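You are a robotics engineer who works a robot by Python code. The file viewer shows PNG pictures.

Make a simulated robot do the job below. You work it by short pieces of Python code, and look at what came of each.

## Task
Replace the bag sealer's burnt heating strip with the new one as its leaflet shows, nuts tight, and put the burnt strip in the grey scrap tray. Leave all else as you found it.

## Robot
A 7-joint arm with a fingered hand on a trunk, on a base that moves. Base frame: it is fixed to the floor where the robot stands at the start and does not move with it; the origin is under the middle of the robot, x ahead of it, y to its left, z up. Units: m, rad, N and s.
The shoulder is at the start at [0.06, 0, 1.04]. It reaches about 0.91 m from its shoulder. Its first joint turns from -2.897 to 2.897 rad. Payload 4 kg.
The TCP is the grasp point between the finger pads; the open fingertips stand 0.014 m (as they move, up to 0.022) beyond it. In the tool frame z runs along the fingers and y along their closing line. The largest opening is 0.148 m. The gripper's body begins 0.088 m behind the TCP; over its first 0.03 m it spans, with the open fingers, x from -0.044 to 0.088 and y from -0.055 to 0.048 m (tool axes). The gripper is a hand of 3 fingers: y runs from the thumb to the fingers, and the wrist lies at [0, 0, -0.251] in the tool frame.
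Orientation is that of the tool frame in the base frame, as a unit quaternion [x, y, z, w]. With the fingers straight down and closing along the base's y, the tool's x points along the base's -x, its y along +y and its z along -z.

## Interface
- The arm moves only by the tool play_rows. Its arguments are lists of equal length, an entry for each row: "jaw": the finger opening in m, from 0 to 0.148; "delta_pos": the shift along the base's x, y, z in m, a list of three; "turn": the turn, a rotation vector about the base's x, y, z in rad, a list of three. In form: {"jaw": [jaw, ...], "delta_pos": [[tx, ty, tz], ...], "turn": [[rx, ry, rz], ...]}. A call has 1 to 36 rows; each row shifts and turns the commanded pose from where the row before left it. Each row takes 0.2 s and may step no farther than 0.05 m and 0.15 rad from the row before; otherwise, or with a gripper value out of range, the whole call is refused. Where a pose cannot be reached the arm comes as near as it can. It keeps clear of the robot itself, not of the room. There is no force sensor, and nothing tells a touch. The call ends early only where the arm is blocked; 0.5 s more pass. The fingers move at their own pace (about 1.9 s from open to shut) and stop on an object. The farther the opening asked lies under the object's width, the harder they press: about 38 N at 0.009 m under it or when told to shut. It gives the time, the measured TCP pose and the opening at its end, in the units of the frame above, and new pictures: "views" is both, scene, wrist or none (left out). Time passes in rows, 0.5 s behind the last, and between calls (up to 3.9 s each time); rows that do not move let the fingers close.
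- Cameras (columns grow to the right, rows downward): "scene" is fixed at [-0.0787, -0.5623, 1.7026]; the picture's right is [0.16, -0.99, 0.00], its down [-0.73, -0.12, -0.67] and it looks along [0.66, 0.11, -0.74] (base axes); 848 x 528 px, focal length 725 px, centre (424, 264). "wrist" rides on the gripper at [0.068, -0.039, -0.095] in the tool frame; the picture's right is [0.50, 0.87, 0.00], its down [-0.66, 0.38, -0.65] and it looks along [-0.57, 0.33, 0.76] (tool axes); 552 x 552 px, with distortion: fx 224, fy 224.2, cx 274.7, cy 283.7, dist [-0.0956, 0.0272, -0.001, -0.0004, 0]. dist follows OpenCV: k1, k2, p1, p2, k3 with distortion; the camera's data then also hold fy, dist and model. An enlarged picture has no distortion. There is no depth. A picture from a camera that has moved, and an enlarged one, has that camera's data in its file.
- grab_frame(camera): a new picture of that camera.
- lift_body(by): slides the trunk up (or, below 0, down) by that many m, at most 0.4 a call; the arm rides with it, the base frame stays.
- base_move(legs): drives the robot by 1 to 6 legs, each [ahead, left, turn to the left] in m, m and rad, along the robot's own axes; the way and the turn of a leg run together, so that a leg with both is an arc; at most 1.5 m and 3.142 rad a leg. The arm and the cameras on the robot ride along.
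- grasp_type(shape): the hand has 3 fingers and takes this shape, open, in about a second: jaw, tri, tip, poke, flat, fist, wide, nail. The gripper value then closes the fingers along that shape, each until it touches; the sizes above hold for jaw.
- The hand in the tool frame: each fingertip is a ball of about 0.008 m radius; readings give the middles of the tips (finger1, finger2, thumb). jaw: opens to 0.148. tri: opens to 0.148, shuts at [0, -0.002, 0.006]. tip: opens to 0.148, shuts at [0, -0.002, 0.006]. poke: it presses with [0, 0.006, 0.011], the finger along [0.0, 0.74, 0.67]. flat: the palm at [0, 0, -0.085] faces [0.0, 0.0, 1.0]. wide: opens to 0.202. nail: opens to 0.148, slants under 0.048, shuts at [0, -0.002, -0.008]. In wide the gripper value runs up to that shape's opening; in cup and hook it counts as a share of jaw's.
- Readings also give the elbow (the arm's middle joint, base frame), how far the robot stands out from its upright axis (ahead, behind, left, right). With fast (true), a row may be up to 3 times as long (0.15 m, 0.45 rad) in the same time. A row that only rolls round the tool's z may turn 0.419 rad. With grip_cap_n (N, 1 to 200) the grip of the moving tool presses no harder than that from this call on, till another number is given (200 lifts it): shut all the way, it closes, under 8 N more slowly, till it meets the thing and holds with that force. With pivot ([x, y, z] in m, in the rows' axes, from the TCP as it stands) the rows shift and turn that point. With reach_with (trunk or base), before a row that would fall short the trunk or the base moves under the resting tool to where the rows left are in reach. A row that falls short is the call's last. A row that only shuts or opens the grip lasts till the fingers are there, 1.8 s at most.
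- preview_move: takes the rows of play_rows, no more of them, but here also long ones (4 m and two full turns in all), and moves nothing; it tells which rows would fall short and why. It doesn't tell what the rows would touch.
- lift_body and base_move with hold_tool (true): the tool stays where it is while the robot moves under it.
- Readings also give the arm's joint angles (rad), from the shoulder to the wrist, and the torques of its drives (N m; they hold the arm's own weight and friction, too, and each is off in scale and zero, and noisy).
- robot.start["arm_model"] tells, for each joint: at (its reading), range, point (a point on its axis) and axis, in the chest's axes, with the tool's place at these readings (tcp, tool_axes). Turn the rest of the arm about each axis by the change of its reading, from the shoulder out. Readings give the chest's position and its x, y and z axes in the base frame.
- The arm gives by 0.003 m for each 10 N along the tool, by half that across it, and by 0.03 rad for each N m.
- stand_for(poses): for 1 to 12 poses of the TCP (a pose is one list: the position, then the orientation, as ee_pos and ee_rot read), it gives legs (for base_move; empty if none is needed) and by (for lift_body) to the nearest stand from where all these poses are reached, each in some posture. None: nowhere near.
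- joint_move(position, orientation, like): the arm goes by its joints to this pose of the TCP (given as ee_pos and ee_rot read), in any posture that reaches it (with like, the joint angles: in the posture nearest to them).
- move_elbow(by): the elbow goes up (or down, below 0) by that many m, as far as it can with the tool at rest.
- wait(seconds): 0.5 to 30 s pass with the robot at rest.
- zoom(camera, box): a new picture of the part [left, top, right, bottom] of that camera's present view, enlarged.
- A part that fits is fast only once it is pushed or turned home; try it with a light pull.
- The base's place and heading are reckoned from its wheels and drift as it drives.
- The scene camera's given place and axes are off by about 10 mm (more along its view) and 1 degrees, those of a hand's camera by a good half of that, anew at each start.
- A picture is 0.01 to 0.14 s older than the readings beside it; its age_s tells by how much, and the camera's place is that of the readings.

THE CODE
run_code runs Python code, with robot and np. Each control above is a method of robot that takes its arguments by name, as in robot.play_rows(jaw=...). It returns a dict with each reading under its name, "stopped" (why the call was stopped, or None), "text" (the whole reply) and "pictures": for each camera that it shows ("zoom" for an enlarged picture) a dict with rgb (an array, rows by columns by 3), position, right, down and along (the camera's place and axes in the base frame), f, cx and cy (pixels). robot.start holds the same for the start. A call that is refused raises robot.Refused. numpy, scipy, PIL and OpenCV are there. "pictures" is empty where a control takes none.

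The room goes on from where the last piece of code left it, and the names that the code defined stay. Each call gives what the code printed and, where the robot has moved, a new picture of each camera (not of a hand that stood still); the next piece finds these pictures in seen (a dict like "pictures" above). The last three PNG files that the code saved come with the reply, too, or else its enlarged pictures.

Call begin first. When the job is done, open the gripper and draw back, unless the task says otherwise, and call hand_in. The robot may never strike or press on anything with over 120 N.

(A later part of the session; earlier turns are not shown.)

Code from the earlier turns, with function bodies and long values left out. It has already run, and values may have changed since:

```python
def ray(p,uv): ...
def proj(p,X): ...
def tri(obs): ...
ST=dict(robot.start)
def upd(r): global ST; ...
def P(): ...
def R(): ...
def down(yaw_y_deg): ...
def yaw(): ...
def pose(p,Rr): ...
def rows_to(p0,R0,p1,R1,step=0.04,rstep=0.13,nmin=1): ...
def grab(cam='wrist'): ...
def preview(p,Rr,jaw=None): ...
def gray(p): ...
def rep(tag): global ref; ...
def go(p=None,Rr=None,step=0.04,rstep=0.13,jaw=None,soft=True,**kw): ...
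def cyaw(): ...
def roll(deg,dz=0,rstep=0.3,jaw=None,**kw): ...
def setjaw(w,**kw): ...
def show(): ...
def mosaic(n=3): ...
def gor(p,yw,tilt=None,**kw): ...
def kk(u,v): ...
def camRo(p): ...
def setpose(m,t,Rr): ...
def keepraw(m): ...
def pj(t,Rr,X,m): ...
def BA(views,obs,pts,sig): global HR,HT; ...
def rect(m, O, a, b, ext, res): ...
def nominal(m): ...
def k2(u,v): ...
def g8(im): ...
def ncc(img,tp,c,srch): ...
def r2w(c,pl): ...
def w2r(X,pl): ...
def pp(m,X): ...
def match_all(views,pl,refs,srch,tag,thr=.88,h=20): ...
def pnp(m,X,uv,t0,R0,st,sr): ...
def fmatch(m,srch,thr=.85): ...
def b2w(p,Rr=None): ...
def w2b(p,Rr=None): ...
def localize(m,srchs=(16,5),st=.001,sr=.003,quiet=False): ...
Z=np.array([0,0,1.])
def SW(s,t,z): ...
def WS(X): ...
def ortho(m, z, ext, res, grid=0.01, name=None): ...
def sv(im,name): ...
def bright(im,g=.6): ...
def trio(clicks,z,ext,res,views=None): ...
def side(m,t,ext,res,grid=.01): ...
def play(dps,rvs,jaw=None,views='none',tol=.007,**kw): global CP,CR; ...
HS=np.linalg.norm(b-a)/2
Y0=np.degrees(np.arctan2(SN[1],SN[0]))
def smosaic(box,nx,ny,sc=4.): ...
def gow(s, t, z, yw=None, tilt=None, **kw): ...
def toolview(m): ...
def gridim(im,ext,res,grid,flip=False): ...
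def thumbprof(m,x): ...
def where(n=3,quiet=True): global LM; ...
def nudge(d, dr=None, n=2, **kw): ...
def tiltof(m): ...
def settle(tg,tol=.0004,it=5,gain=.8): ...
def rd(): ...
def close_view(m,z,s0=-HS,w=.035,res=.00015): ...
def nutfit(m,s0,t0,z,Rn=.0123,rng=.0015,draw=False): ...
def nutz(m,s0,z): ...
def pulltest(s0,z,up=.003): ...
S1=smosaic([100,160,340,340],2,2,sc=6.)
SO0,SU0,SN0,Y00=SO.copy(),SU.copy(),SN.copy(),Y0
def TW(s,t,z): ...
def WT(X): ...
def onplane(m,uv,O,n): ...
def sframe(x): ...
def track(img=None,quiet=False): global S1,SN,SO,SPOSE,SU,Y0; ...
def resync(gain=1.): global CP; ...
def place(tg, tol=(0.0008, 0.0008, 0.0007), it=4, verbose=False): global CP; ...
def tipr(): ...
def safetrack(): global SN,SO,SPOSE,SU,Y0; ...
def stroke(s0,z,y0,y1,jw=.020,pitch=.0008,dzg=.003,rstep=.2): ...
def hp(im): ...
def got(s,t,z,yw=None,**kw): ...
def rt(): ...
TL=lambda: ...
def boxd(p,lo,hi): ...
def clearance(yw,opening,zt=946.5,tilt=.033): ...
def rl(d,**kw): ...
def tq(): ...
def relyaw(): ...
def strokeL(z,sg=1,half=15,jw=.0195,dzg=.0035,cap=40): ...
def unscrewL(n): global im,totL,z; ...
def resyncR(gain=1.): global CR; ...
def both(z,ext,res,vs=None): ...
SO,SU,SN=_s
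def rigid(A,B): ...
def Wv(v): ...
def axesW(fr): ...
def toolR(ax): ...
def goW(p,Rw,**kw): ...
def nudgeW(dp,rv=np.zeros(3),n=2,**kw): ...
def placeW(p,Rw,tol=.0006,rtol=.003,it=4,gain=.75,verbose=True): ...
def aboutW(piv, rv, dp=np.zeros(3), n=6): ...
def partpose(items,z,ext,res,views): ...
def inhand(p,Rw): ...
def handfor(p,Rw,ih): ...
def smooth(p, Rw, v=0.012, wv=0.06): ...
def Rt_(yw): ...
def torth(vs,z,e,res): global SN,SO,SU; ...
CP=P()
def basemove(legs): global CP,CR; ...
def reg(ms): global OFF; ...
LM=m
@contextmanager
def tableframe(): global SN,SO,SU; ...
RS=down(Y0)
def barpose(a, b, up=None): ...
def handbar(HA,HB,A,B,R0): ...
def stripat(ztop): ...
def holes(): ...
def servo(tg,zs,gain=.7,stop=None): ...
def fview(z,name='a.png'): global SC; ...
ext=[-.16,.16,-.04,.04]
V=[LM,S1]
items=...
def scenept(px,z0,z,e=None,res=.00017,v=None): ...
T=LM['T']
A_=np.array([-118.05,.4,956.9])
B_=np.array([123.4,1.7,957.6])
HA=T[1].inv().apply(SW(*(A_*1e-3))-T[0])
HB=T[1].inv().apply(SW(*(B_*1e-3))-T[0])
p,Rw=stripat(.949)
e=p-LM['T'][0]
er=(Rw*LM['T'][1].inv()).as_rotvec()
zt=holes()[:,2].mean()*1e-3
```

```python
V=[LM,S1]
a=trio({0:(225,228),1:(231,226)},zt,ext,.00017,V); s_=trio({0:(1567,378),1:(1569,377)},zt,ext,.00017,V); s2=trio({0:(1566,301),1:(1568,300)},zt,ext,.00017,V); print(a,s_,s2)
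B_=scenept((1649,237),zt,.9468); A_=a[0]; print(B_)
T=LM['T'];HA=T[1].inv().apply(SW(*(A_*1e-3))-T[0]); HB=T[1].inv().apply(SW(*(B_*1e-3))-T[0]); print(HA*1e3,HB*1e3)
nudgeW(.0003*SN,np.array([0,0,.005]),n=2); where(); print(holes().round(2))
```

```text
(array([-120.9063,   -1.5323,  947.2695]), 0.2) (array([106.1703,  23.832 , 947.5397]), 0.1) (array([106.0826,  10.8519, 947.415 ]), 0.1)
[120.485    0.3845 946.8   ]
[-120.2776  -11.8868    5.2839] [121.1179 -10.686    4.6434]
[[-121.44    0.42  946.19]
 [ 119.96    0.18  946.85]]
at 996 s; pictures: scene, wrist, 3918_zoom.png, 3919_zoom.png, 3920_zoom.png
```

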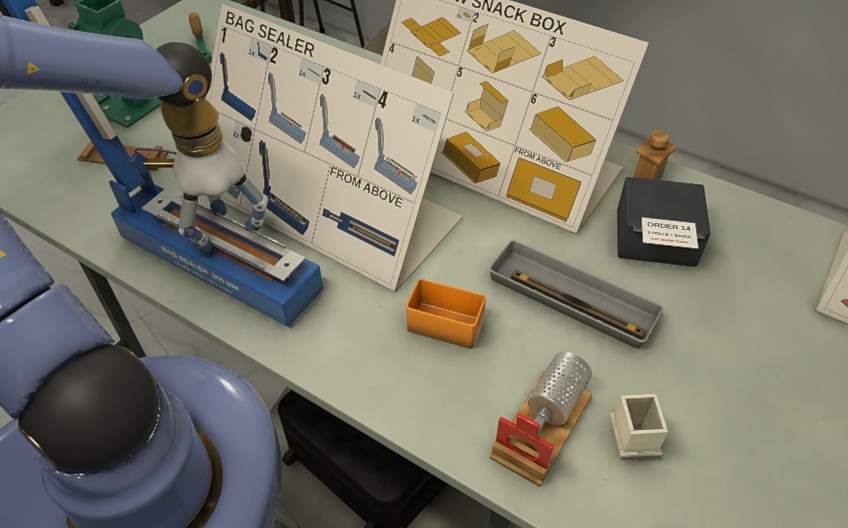

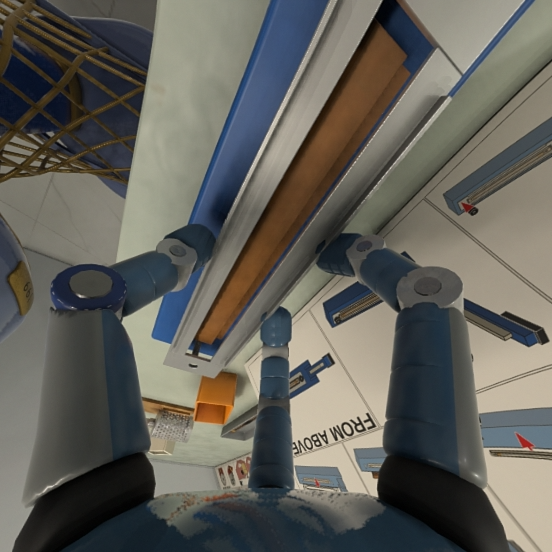

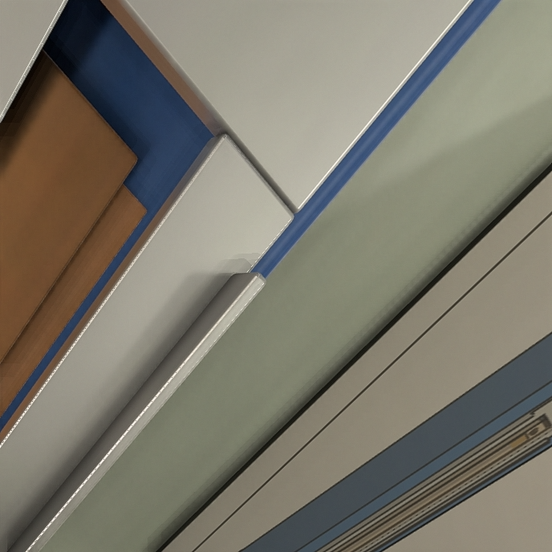

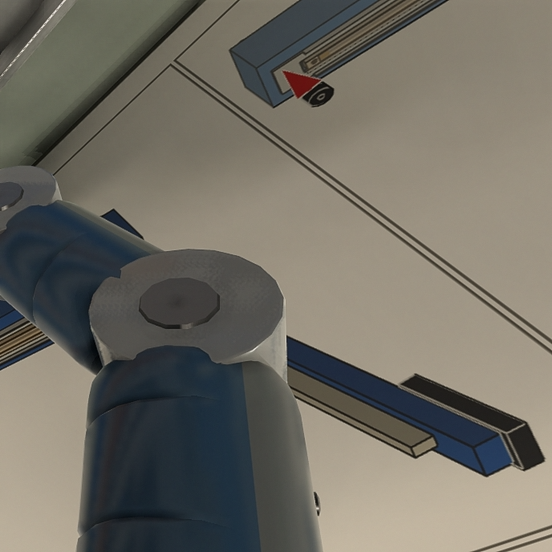

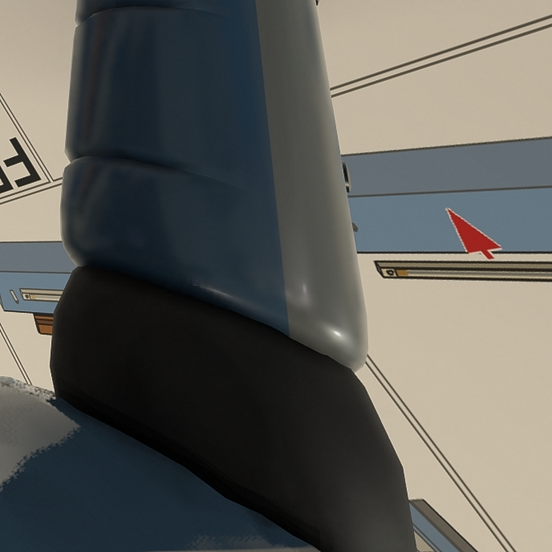

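```python
servo((-.15,-.15),[945.0,943.0,940.5],gain=.5,stop=1.0)
track(); zt=holes()[:,2].mean()*1e-3; sv(both(zt,ext,.00017),'a.png'); print(ST['grip_width'],tq())
```

```text
[[-121.2, 0.48, 945.74], [120.2, 0.2, 946.4]]
[[-120.19, 0.49, 942.93], [121.21, 0.31, 943.67]]
[[-119.75, 0.09, 939.84], [121.65, -0.14, 940.42]]
sealer ds 1.98 dt 3.11 mm, 0.91 deg; n 21, med px 0.11
0.0608 [-0.07, 0.05, -0.04]
at 998 s; pictures: scene, wrist, a.png
```

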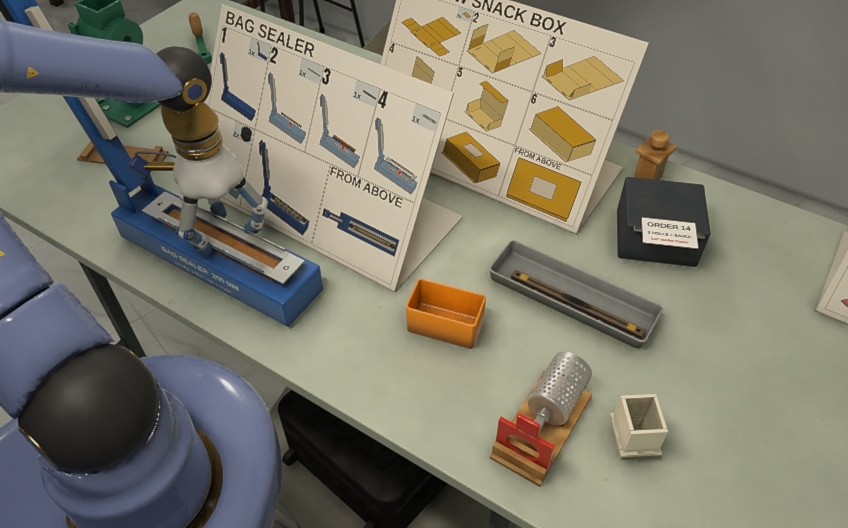

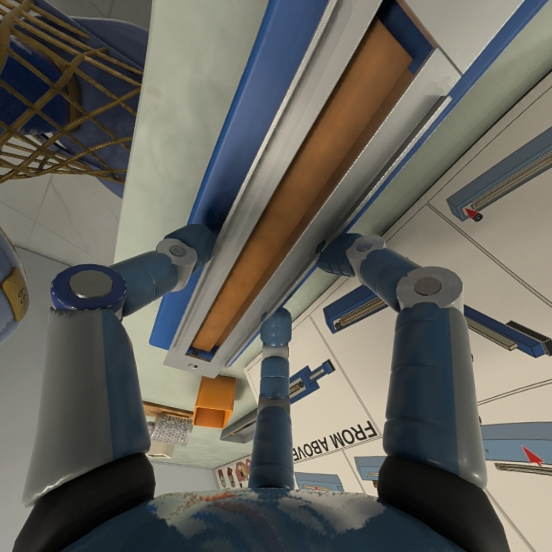

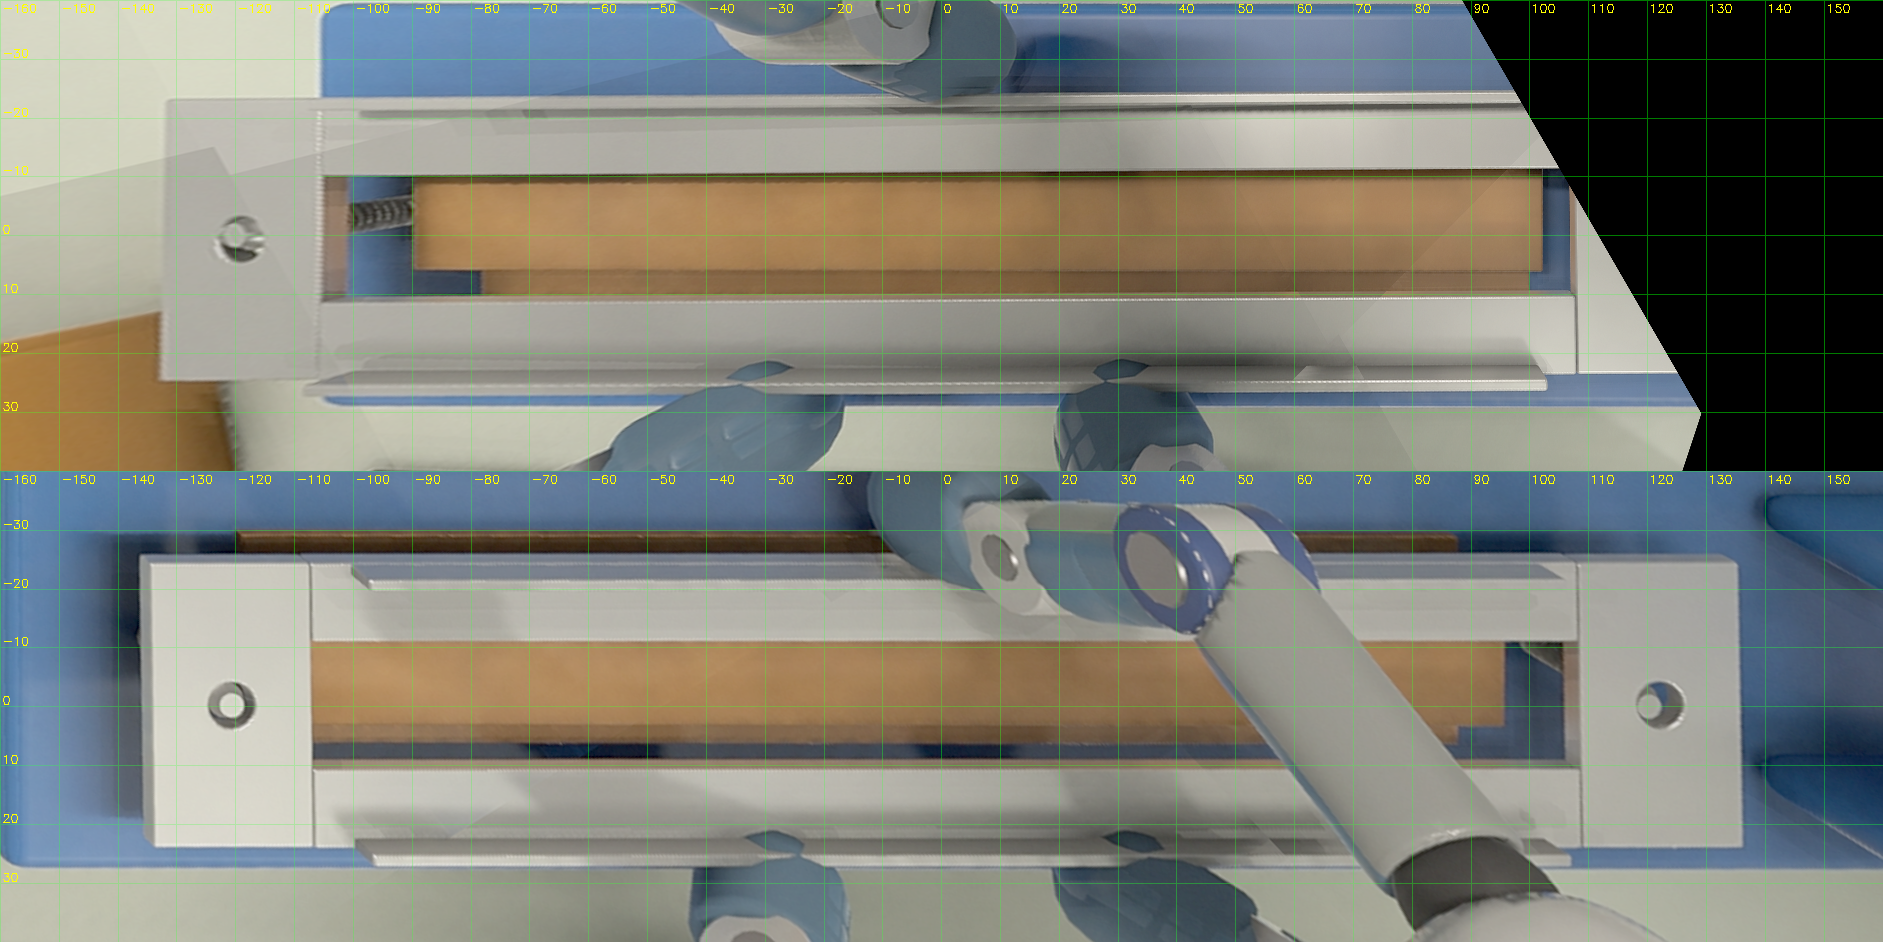

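```python
servo((-.4,-.2),[937.5,935.3],gain=.6)
servo((-.4,-.2),[933.0,931.0],gain=.5,stop=.9)
track(); zt=holes()[:,2].mean()*1e-3; sv(both(zt,ext,.00017),'a.png'); print(ST['grip_width'],tq(),LM['T'][0][2])
```

```text
[[-121.2, 0.08, 937.03], [120.2, 0.03, 937.56]]
[[-120.35, -0.98, 935.88], [121.05, -0.87, 936.46]]
[[-121.45, -0.17, 932.67], [119.95, -0.13, 933.27]]
[[-121.19, -0.09, 930.98], [120.2, -0.15, 931.6]]
sealer ds 2.00 dt 3.12 mm, 0.92 deg; n 21, med px 0.11
0.0607 [-0.06, -0.06, -0.08] 0.9363246302579836
at 1000 s; pictures: scene, wrist, a.png
```

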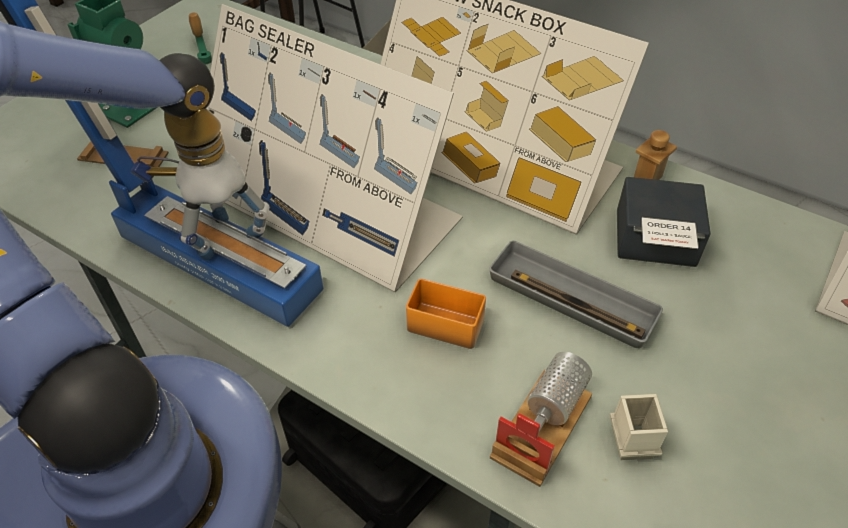

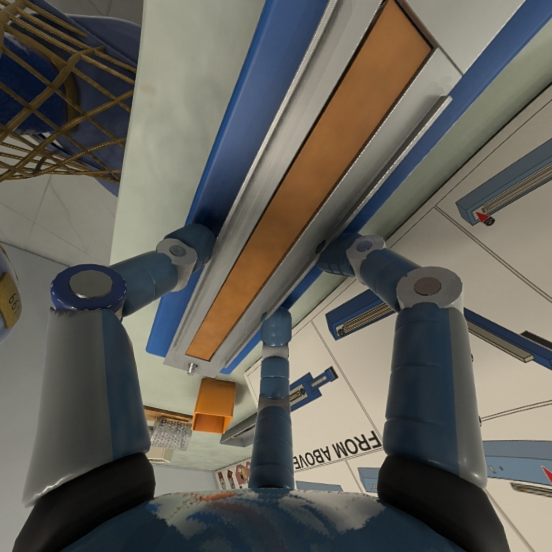

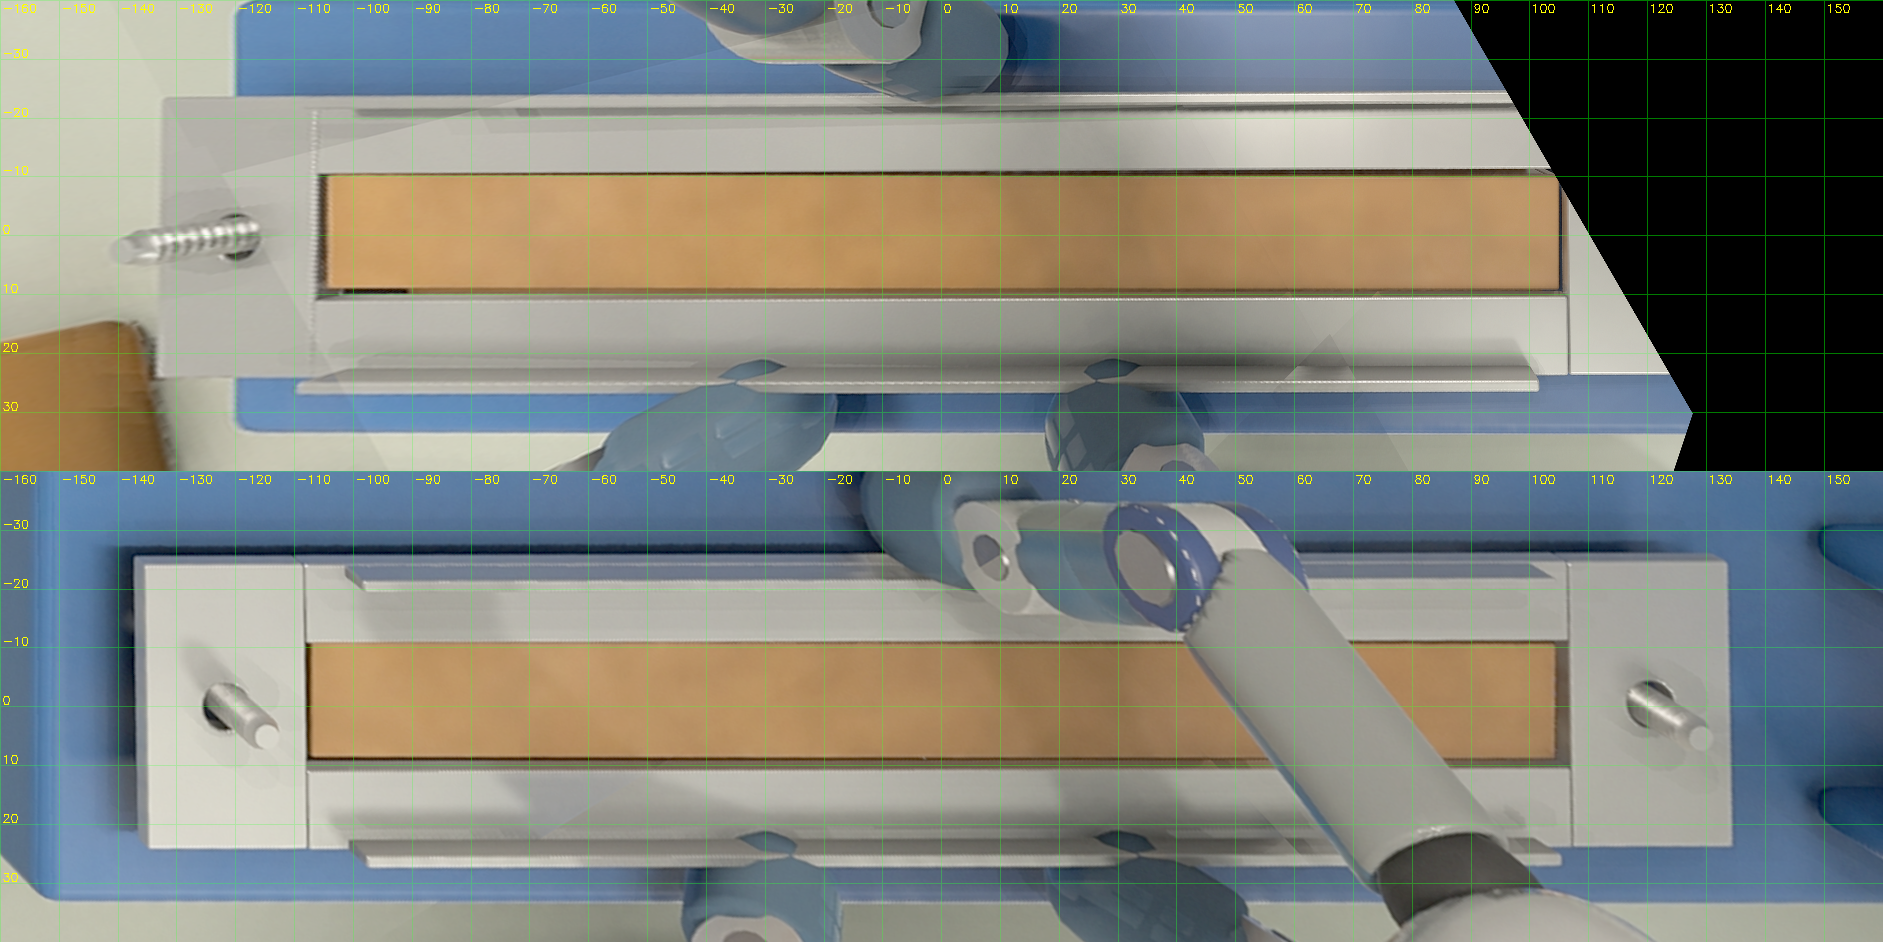

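```python
servo((-.3,-.2),[929.7],gain=.5,stop=.9); print(LM['T'][0][2],tq())
setjaw(.074,grip_cap_n=7); play([[0,0,0]]*2,[[0,0,0]]*2)
nudgeW(np.array([0,0,.04]),n=10); print(where()*1e3); track()
sv(both(.9245,ext,.00017),'a.png')
```

```text
[[-120.81, -0.05, 928.74], [120.59, -0.09, 929.38]]
0.9340945855090482 [-0.16, -0.04, -0.05]
[ -1.1347  11.2166 976.1987]
sealer ds 1.99 dt 3.11 mm, 0.93 deg; n 22, med px 0.14
at 1005 s; pictures: scene, wrist, a.png
```

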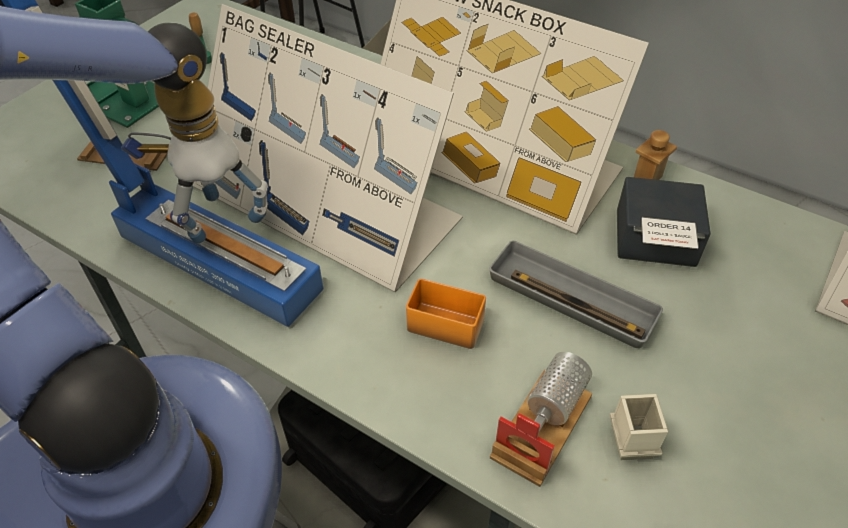

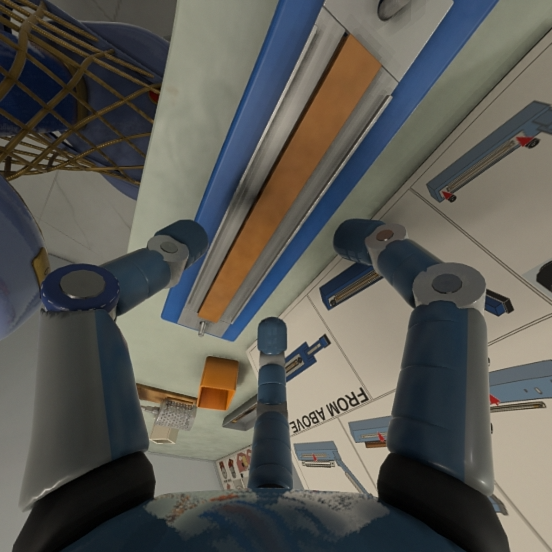

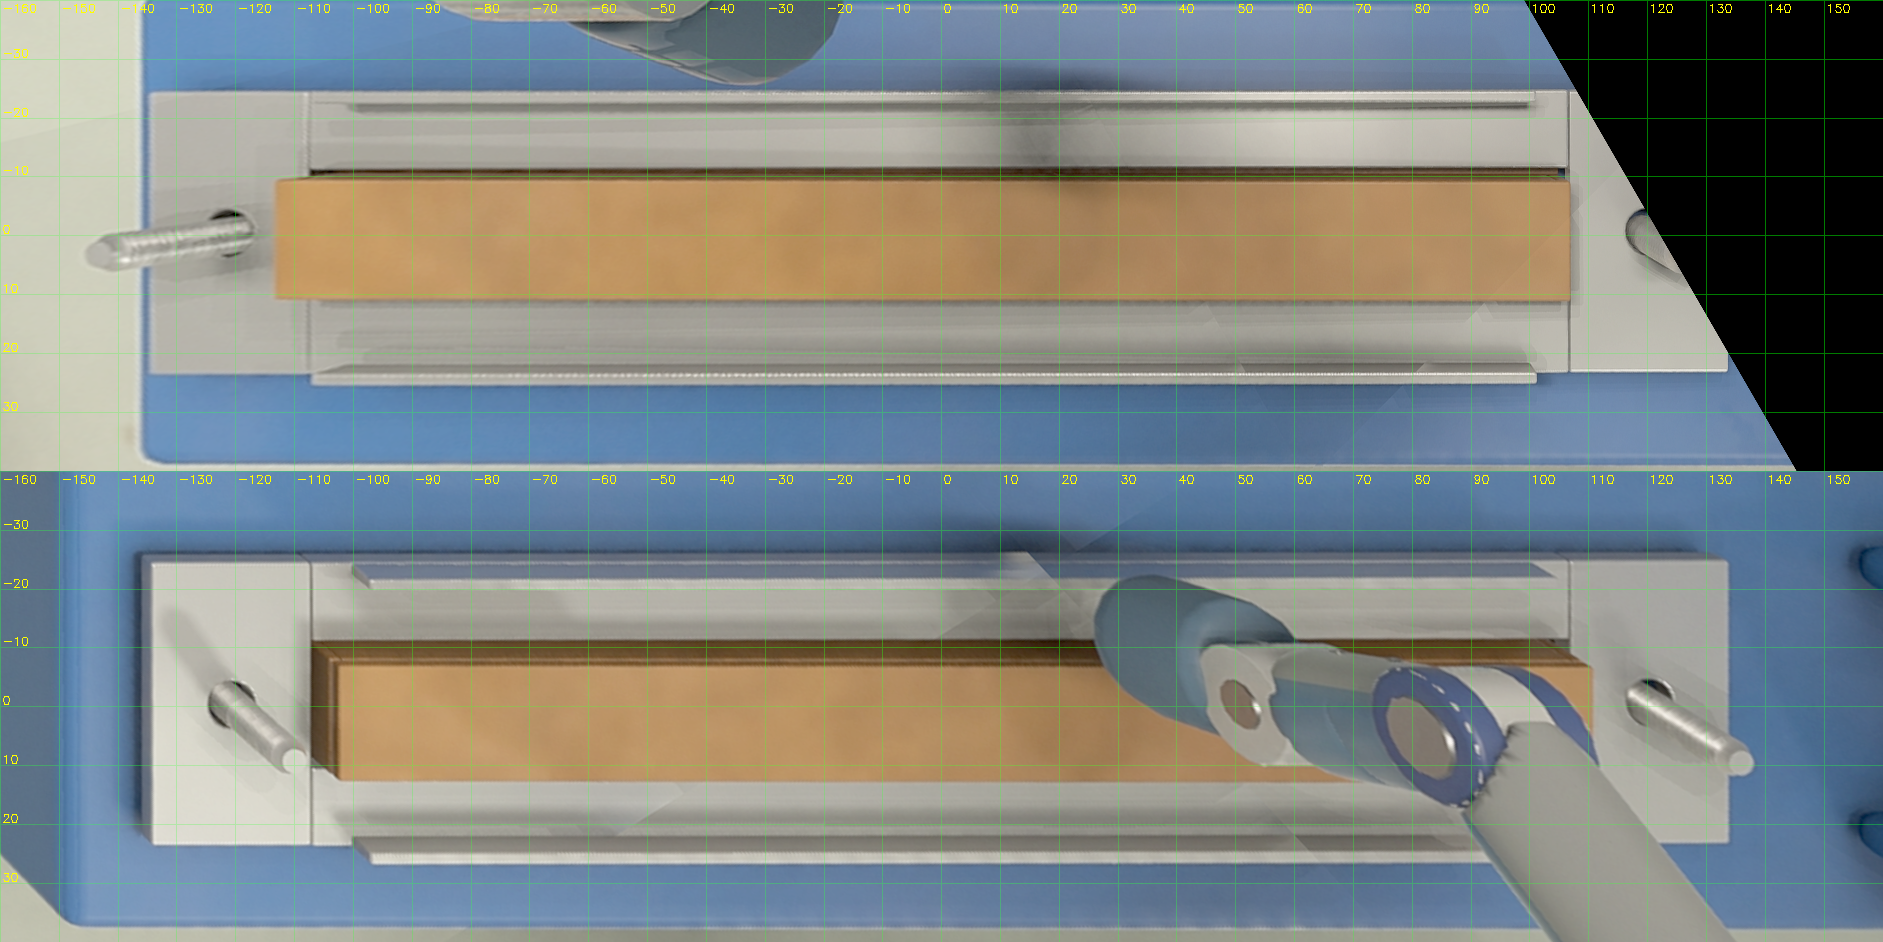

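```python
smooth(SW(-.04,0,1.02),RS,v=.02); smooth(TW(-.28,-.02,1.06),Rt_(0),v=.03)
upd(robot.grasp_type(shape='tri')); setjaw(.04,grip_cap_n=6); print(ST['fingertips'])
N1=np.array([-.6999,-.0439]); N2=np.array([-.7651,-.0440])
for n_,yw in ((N1,60),(N1,30),(N2,30),(N2,60)):
    print(yw,preview(*w2b(TW(*n_,.879),Rt_(yw))))
```

```text
[[0.0217, 0.0119, 0.0063], [-0.022, 0.0118, 0.0042], [0.0003, -0.028, 0.0065]]
60 every row is in reach
fingertips at the last pose, as now bent (base frame): [[0.254, -0.766, 0.871], [0.279, -0.802, 0.871], [0.234, -0.807, 0.87]]
30 every row is in reach
fingertips at the last pose, as now bent (base frame): [[0.267, -0.768, 0.871], [0.27, -0.812, 0.871], [0.229, -0.794, 0.87]]
30 every row is in reach
fingertips at the last pose, as now bent (base frame): [[0.24, -0.827, 0.871], [0.243, -0.871, 0.871], [0.201, -0.853, 0.87]]
60 every row is in reach
fingertips at the last pose, as now bent (base frame): [[0.227, -0.825, 0.871], [0.252, -0.861, 0.871], [0.206, -0.867, 0.87]]
at 1013 s; pictures: scene, wrist
```

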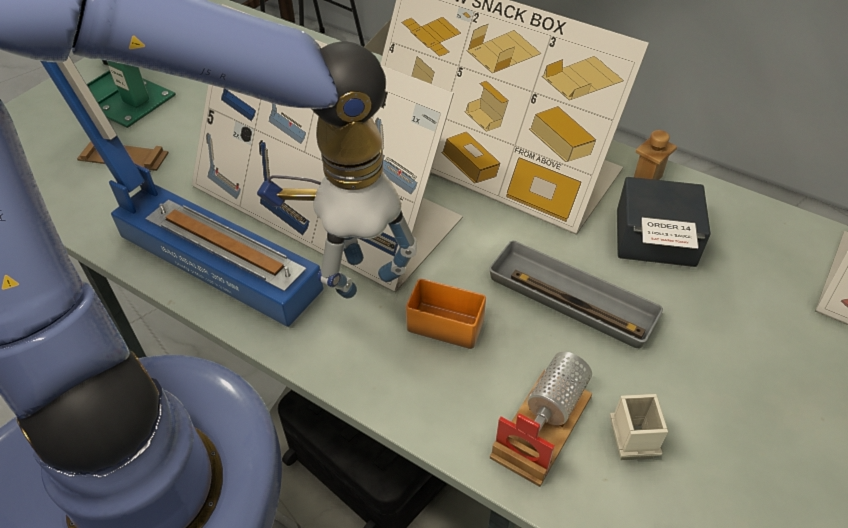

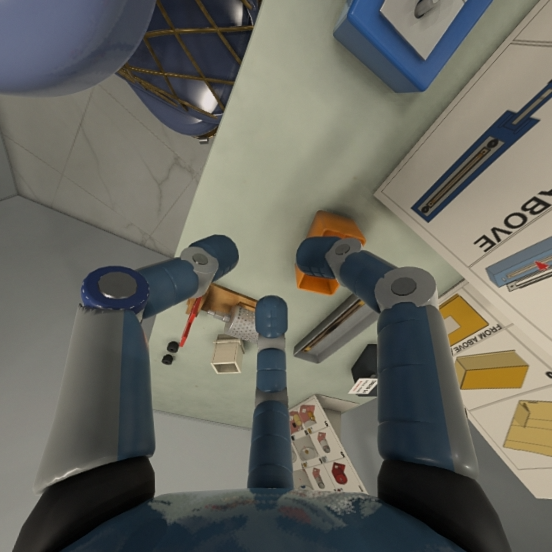

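```python
smooth(TW(*N1,1.05),Rt_(60),v=.035,wv=.12); smooth(TW(*N1,.915),Rt_(60),v=.025)
def nomview():
    global LM
    m=mosaic(); LM=localize(m,quiet=True); return LM
nomview(); print(WT(LM['T'][0])*1e3,rt(),ST['joint angles'])
with tableframe():
    o,im=nutfit(LM,*N1,.878,Rn=.0121,rng=.004); print(o)
    im2=ortho(LM,.878,[-.79,-.66,-.085,0],.0001)
sv(im,'a.png'); sv(bright(im2),'b.png')
```

```text
[-698.9313  -43.855   914.1412] [-698.256   -44.1696  914.1155] [0.665, 0.986, -0.709, 1.328, 0.667, 1.07, -2.482]
(-700.91, -43.84, 23.5, 0.46)
at 1019 s; pictures: scene, wrist, a.png, b.png
```

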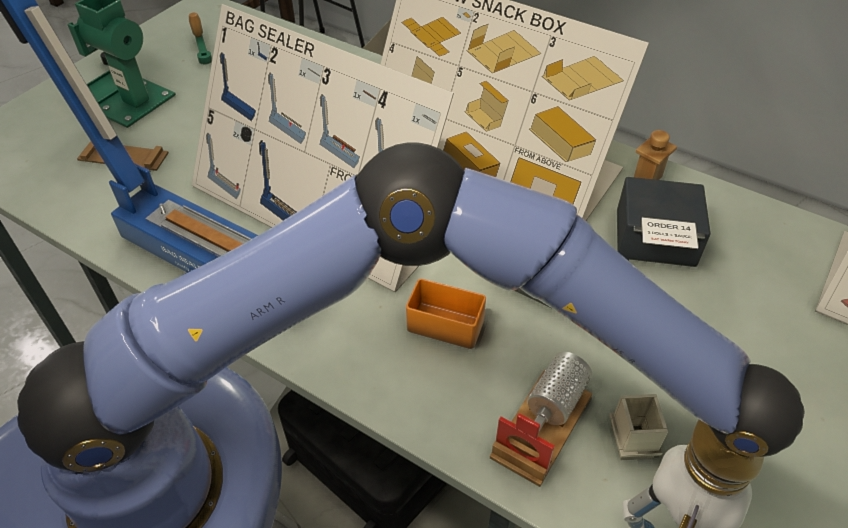

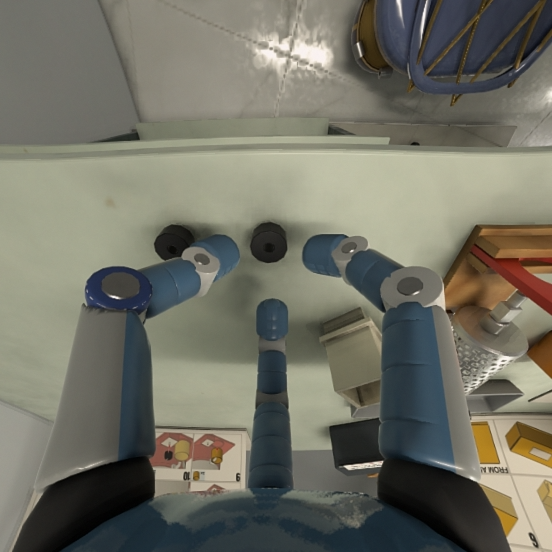

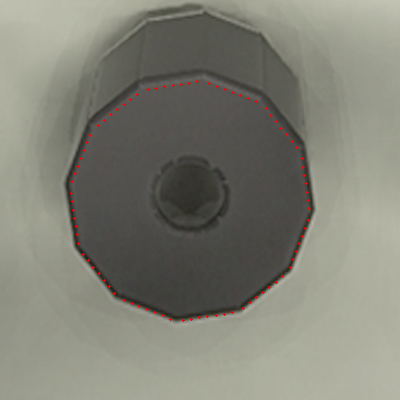

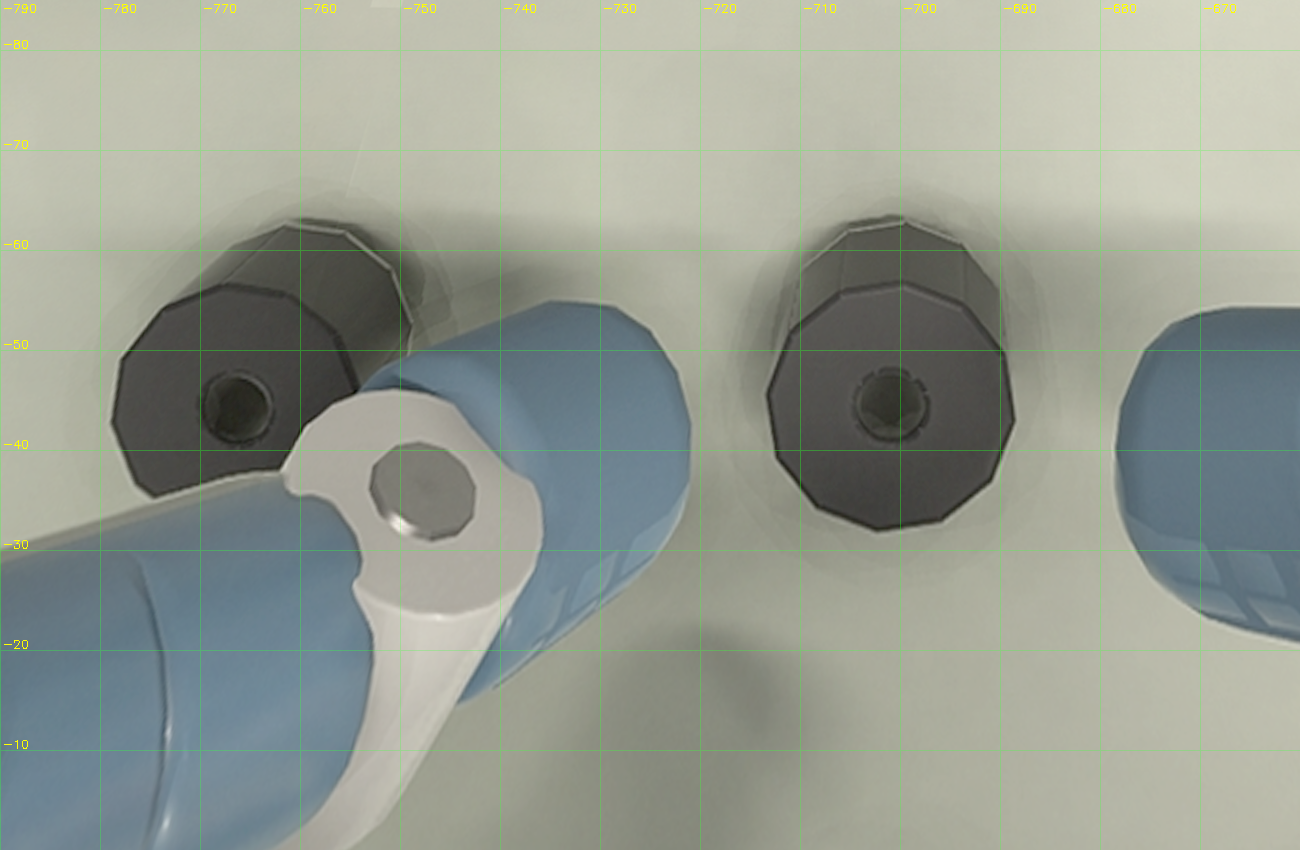

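```python
def picknut(n_,yw):
    global CP
    Rn_=Rt_(yw)
    smooth(TW(*n_,.897),Rn_,v=.01)
    off=np.zeros(2)
    for zz in (.886,.8795):
        nomview()
        with tableframe(): o,im=nutfit(LM,*n_,.878,Rn=.0121,rng=.003)
        w=WT(LM['T'][0]); e=np.array(o[:2])*1e-3-w[:2]; print(o,w*1e3,e*1e3)
        nudgeW(.8*(e[0]*SU0+e[1]*SN0)+Z*(zz-w[2]),n=3)
    nomview()
    with tableframe(): o,im=nutfit(LM,*n_,.878,Rn=.0121,rng=.003)
    w=WT(LM['T'][0]); print(o,w*1e3,rt()); return im
im=picknut(np.array([-.7009,-.0443]),60); sv(im,'a.png')
```

```text
(-701.57, -43.94, 23.7, 0.51) [-700.2603  -44.2373  894.6912] [-1.3097  0.2973]
(-699.91, -43.01, 24.2, 0.5) [-700.1988  -42.7637  885.6133] [ 0.2888 -0.2463]
(-701.09, -43.53, 24.3, 0.46) [-700.5685  -43.107   880.8912] [-701.0184  -43.2374  880.6155]
at 1022 s; pictures: scene, wrist, a.png
```

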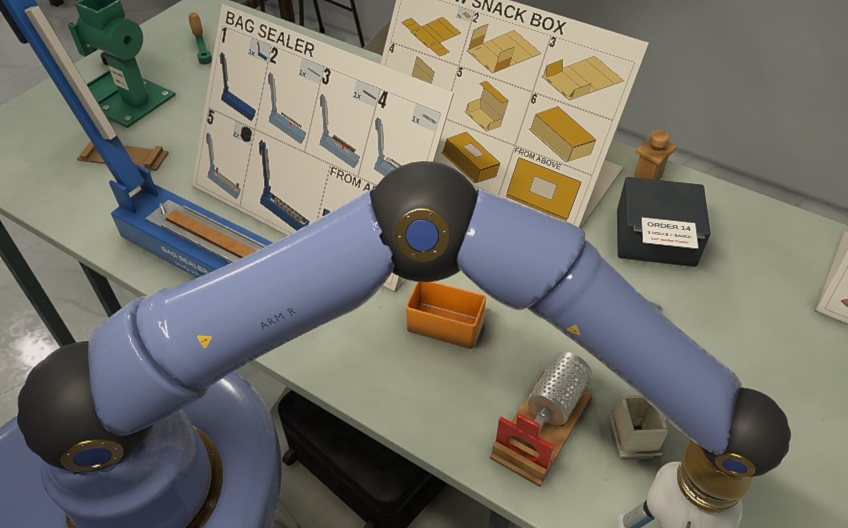

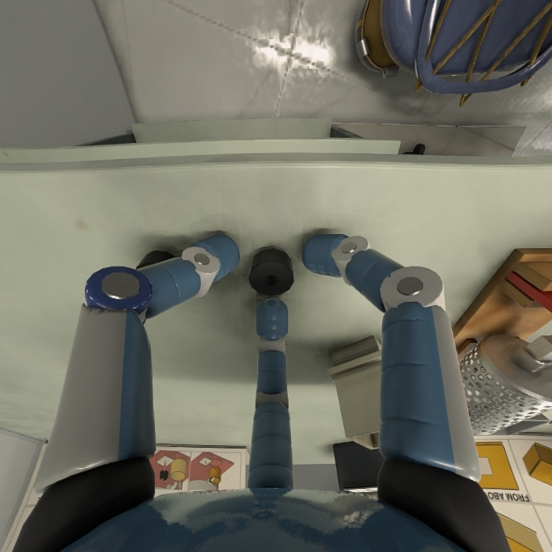

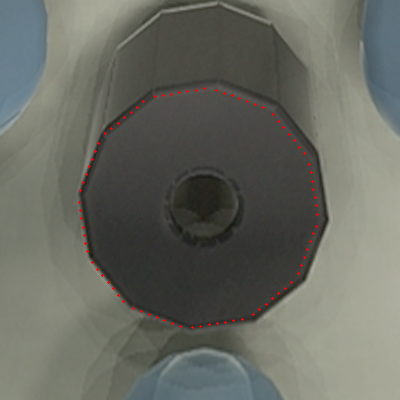

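```python
nudgeW(np.array([0,0,-.0008]),n=1); print(rt())
setjaw(.0205,grip_cap_n=6); play([[0,0,0]]*3,[[0,0,0]]*3); print(ST['grip_width'],tipr(),ST['fingertips'])
nudgeW(np.array([0,0,.03]),n=6); print(ST['grip_width'],tipr())
def nutinhand(z=.0015):
    # nut top in tool axes, from the wrist mosaic
    w=WS(LM['T'][0]); o,im=nutfit(LM,w[0],w[1],w[2]-z,Rn=.0121,rng=.003); return o,w*1e3,im
nomview(); o,w,im=nutinhand(); print(o,w); sv(im,'a.png')
```

```text
[-701.2183  -43.9157  879.8155]
0.0237 [18.7771 18.6432 17.7138] [[0.0157, 0.0103, 0.0048], [-0.0161, 0.0094, 0.0047], [0.0007, -0.0177, 0.0048]]
0.0222 [18.5238 17.5787 17.3003]
(-700.76, -58.4, 22.9, 0.4) [-701.5446  -58.8109  910.3912]
at 1028 s; pictures: scene, wrist, a.png
```

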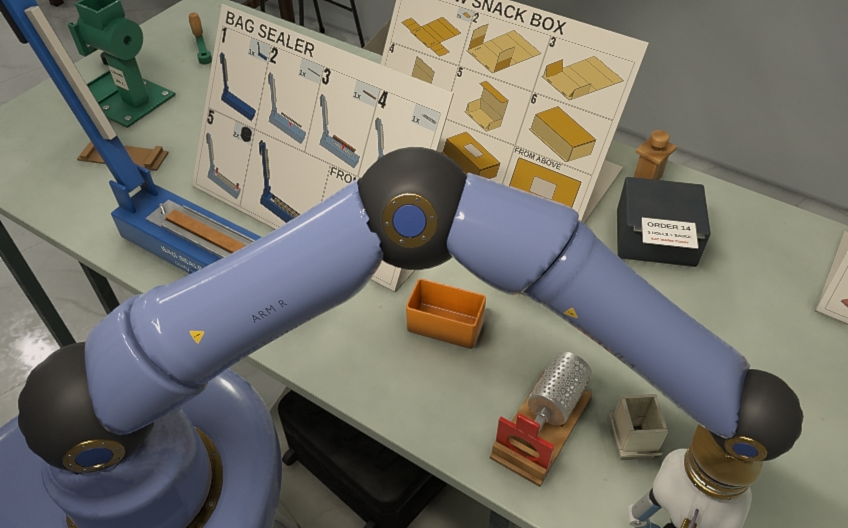

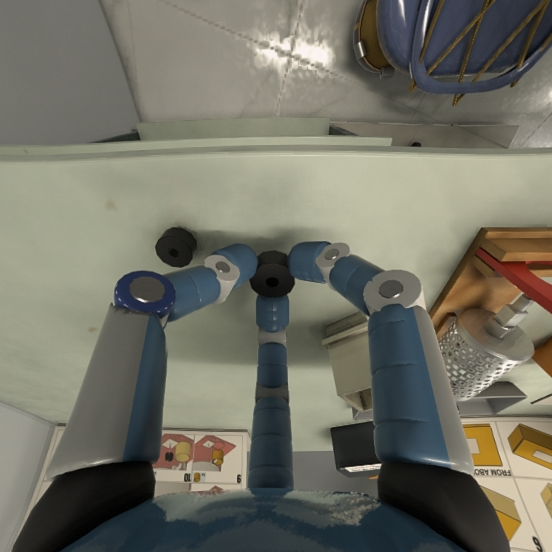

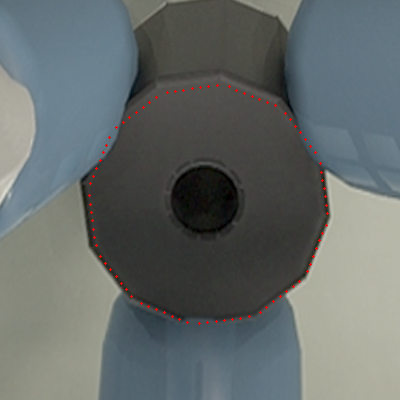

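```python
smooth(TW(*N1,1.04),Rt_(60),v=.025)
smooth(SW(-HS-.03,0,1.03),down(Y0+60),v=.03); smooth(SW(-HS,0,.966),down(Y0+60),v=.015)
print(where(quiet=False)*1e3,tiltof(LM),ST['grip_width'],relyaw(),ST['joint angles']); track()
o,w,im=nutinhand(); print(o,w)
e_=[-HS-.03,-HS+.03,-.03,.03]; zt=w[2]*1e-3-.0015
sv(np.hstack([bright(ortho(v,zt,e_,.00008,grid=.005)) for v in (LM,S1)]),'a.png')
```

```text
loc n 62 med 0.13 sd mm [0.0516 0.085  0.1269] TCP [ 0.5468 -0.2788  0.9651] -cmd mm [ 2.0683  2.4665 -0.8587] rot [ 0.0012  0.0024 -0.0063]
[-117.5138    0.9139  965.1413] (array([ 0.0002, -0.0027]), np.float64(59.6364652716565)) 0.0224 60.00000000000001 [-0.853, 0.312, -0.672, 2.225, 0.304, 0.695, -1.061]
sealer ds 1.99 dt 3.12 mm, 0.92 deg; n 22, med px 0.07
(-116.83, 1.62, 23.8, 0.36) [-117.5139    0.9331  965.1413]
at 1038 s; pictures: scene, wrist, a.png
```

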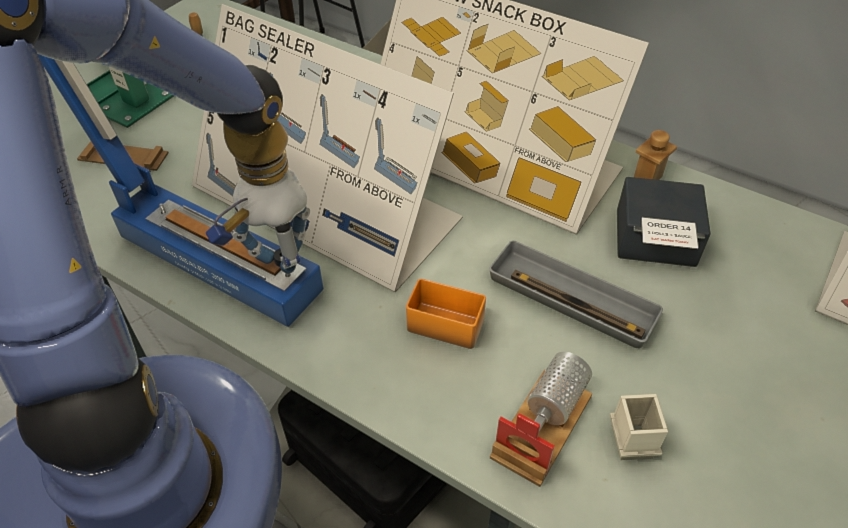

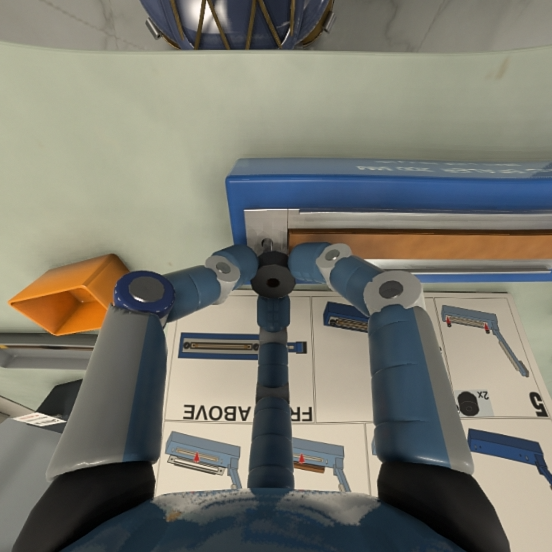

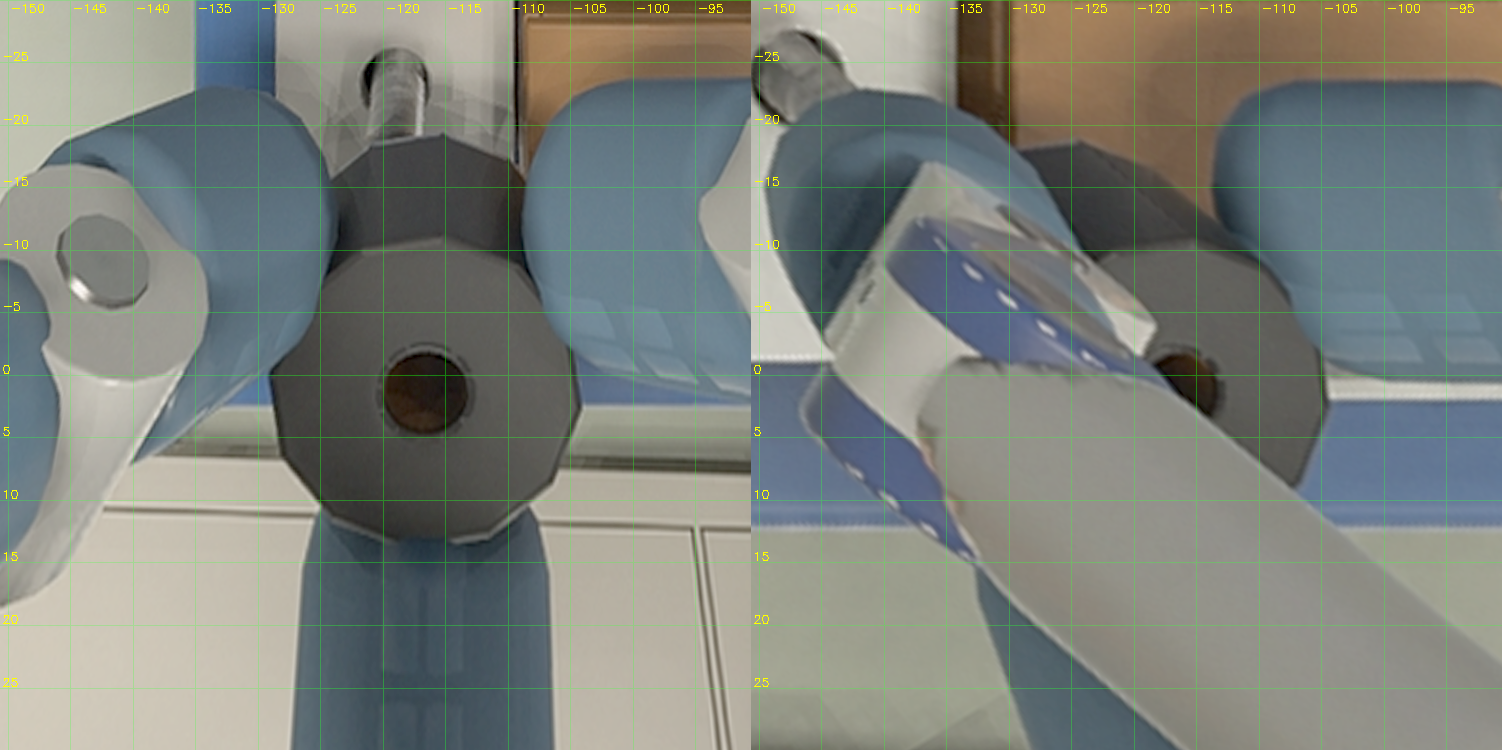

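```python
T=LM['T']; HA=HB=T[1].inv().apply(SW(-.1166,.0013,.9636)-T[0]); print(HA*1e3)
nudgeW(-.003*SU-.001*SN,n=2); where(); print(holes()[0])
servo((-120.7,-.1),[962,960.5,959.3])
```

```text
[0.1414 0.9759 1.5404]
[-120.5411    0.1395  964.4148]
[[-120.83, -0.49, 961.52], [-120.83, -0.49, 961.52]]
[[-120.67, -0.37, 960.2], [-120.67, -0.37, 960.2]]
[[-119.97, 0.52, 958.91], [-119.97, 0.52, 958.91]]
at 1041 s; pictures: scene, wrist, 4149_zoom.png, 4150_zoom.png, 4151_zoom.png
```

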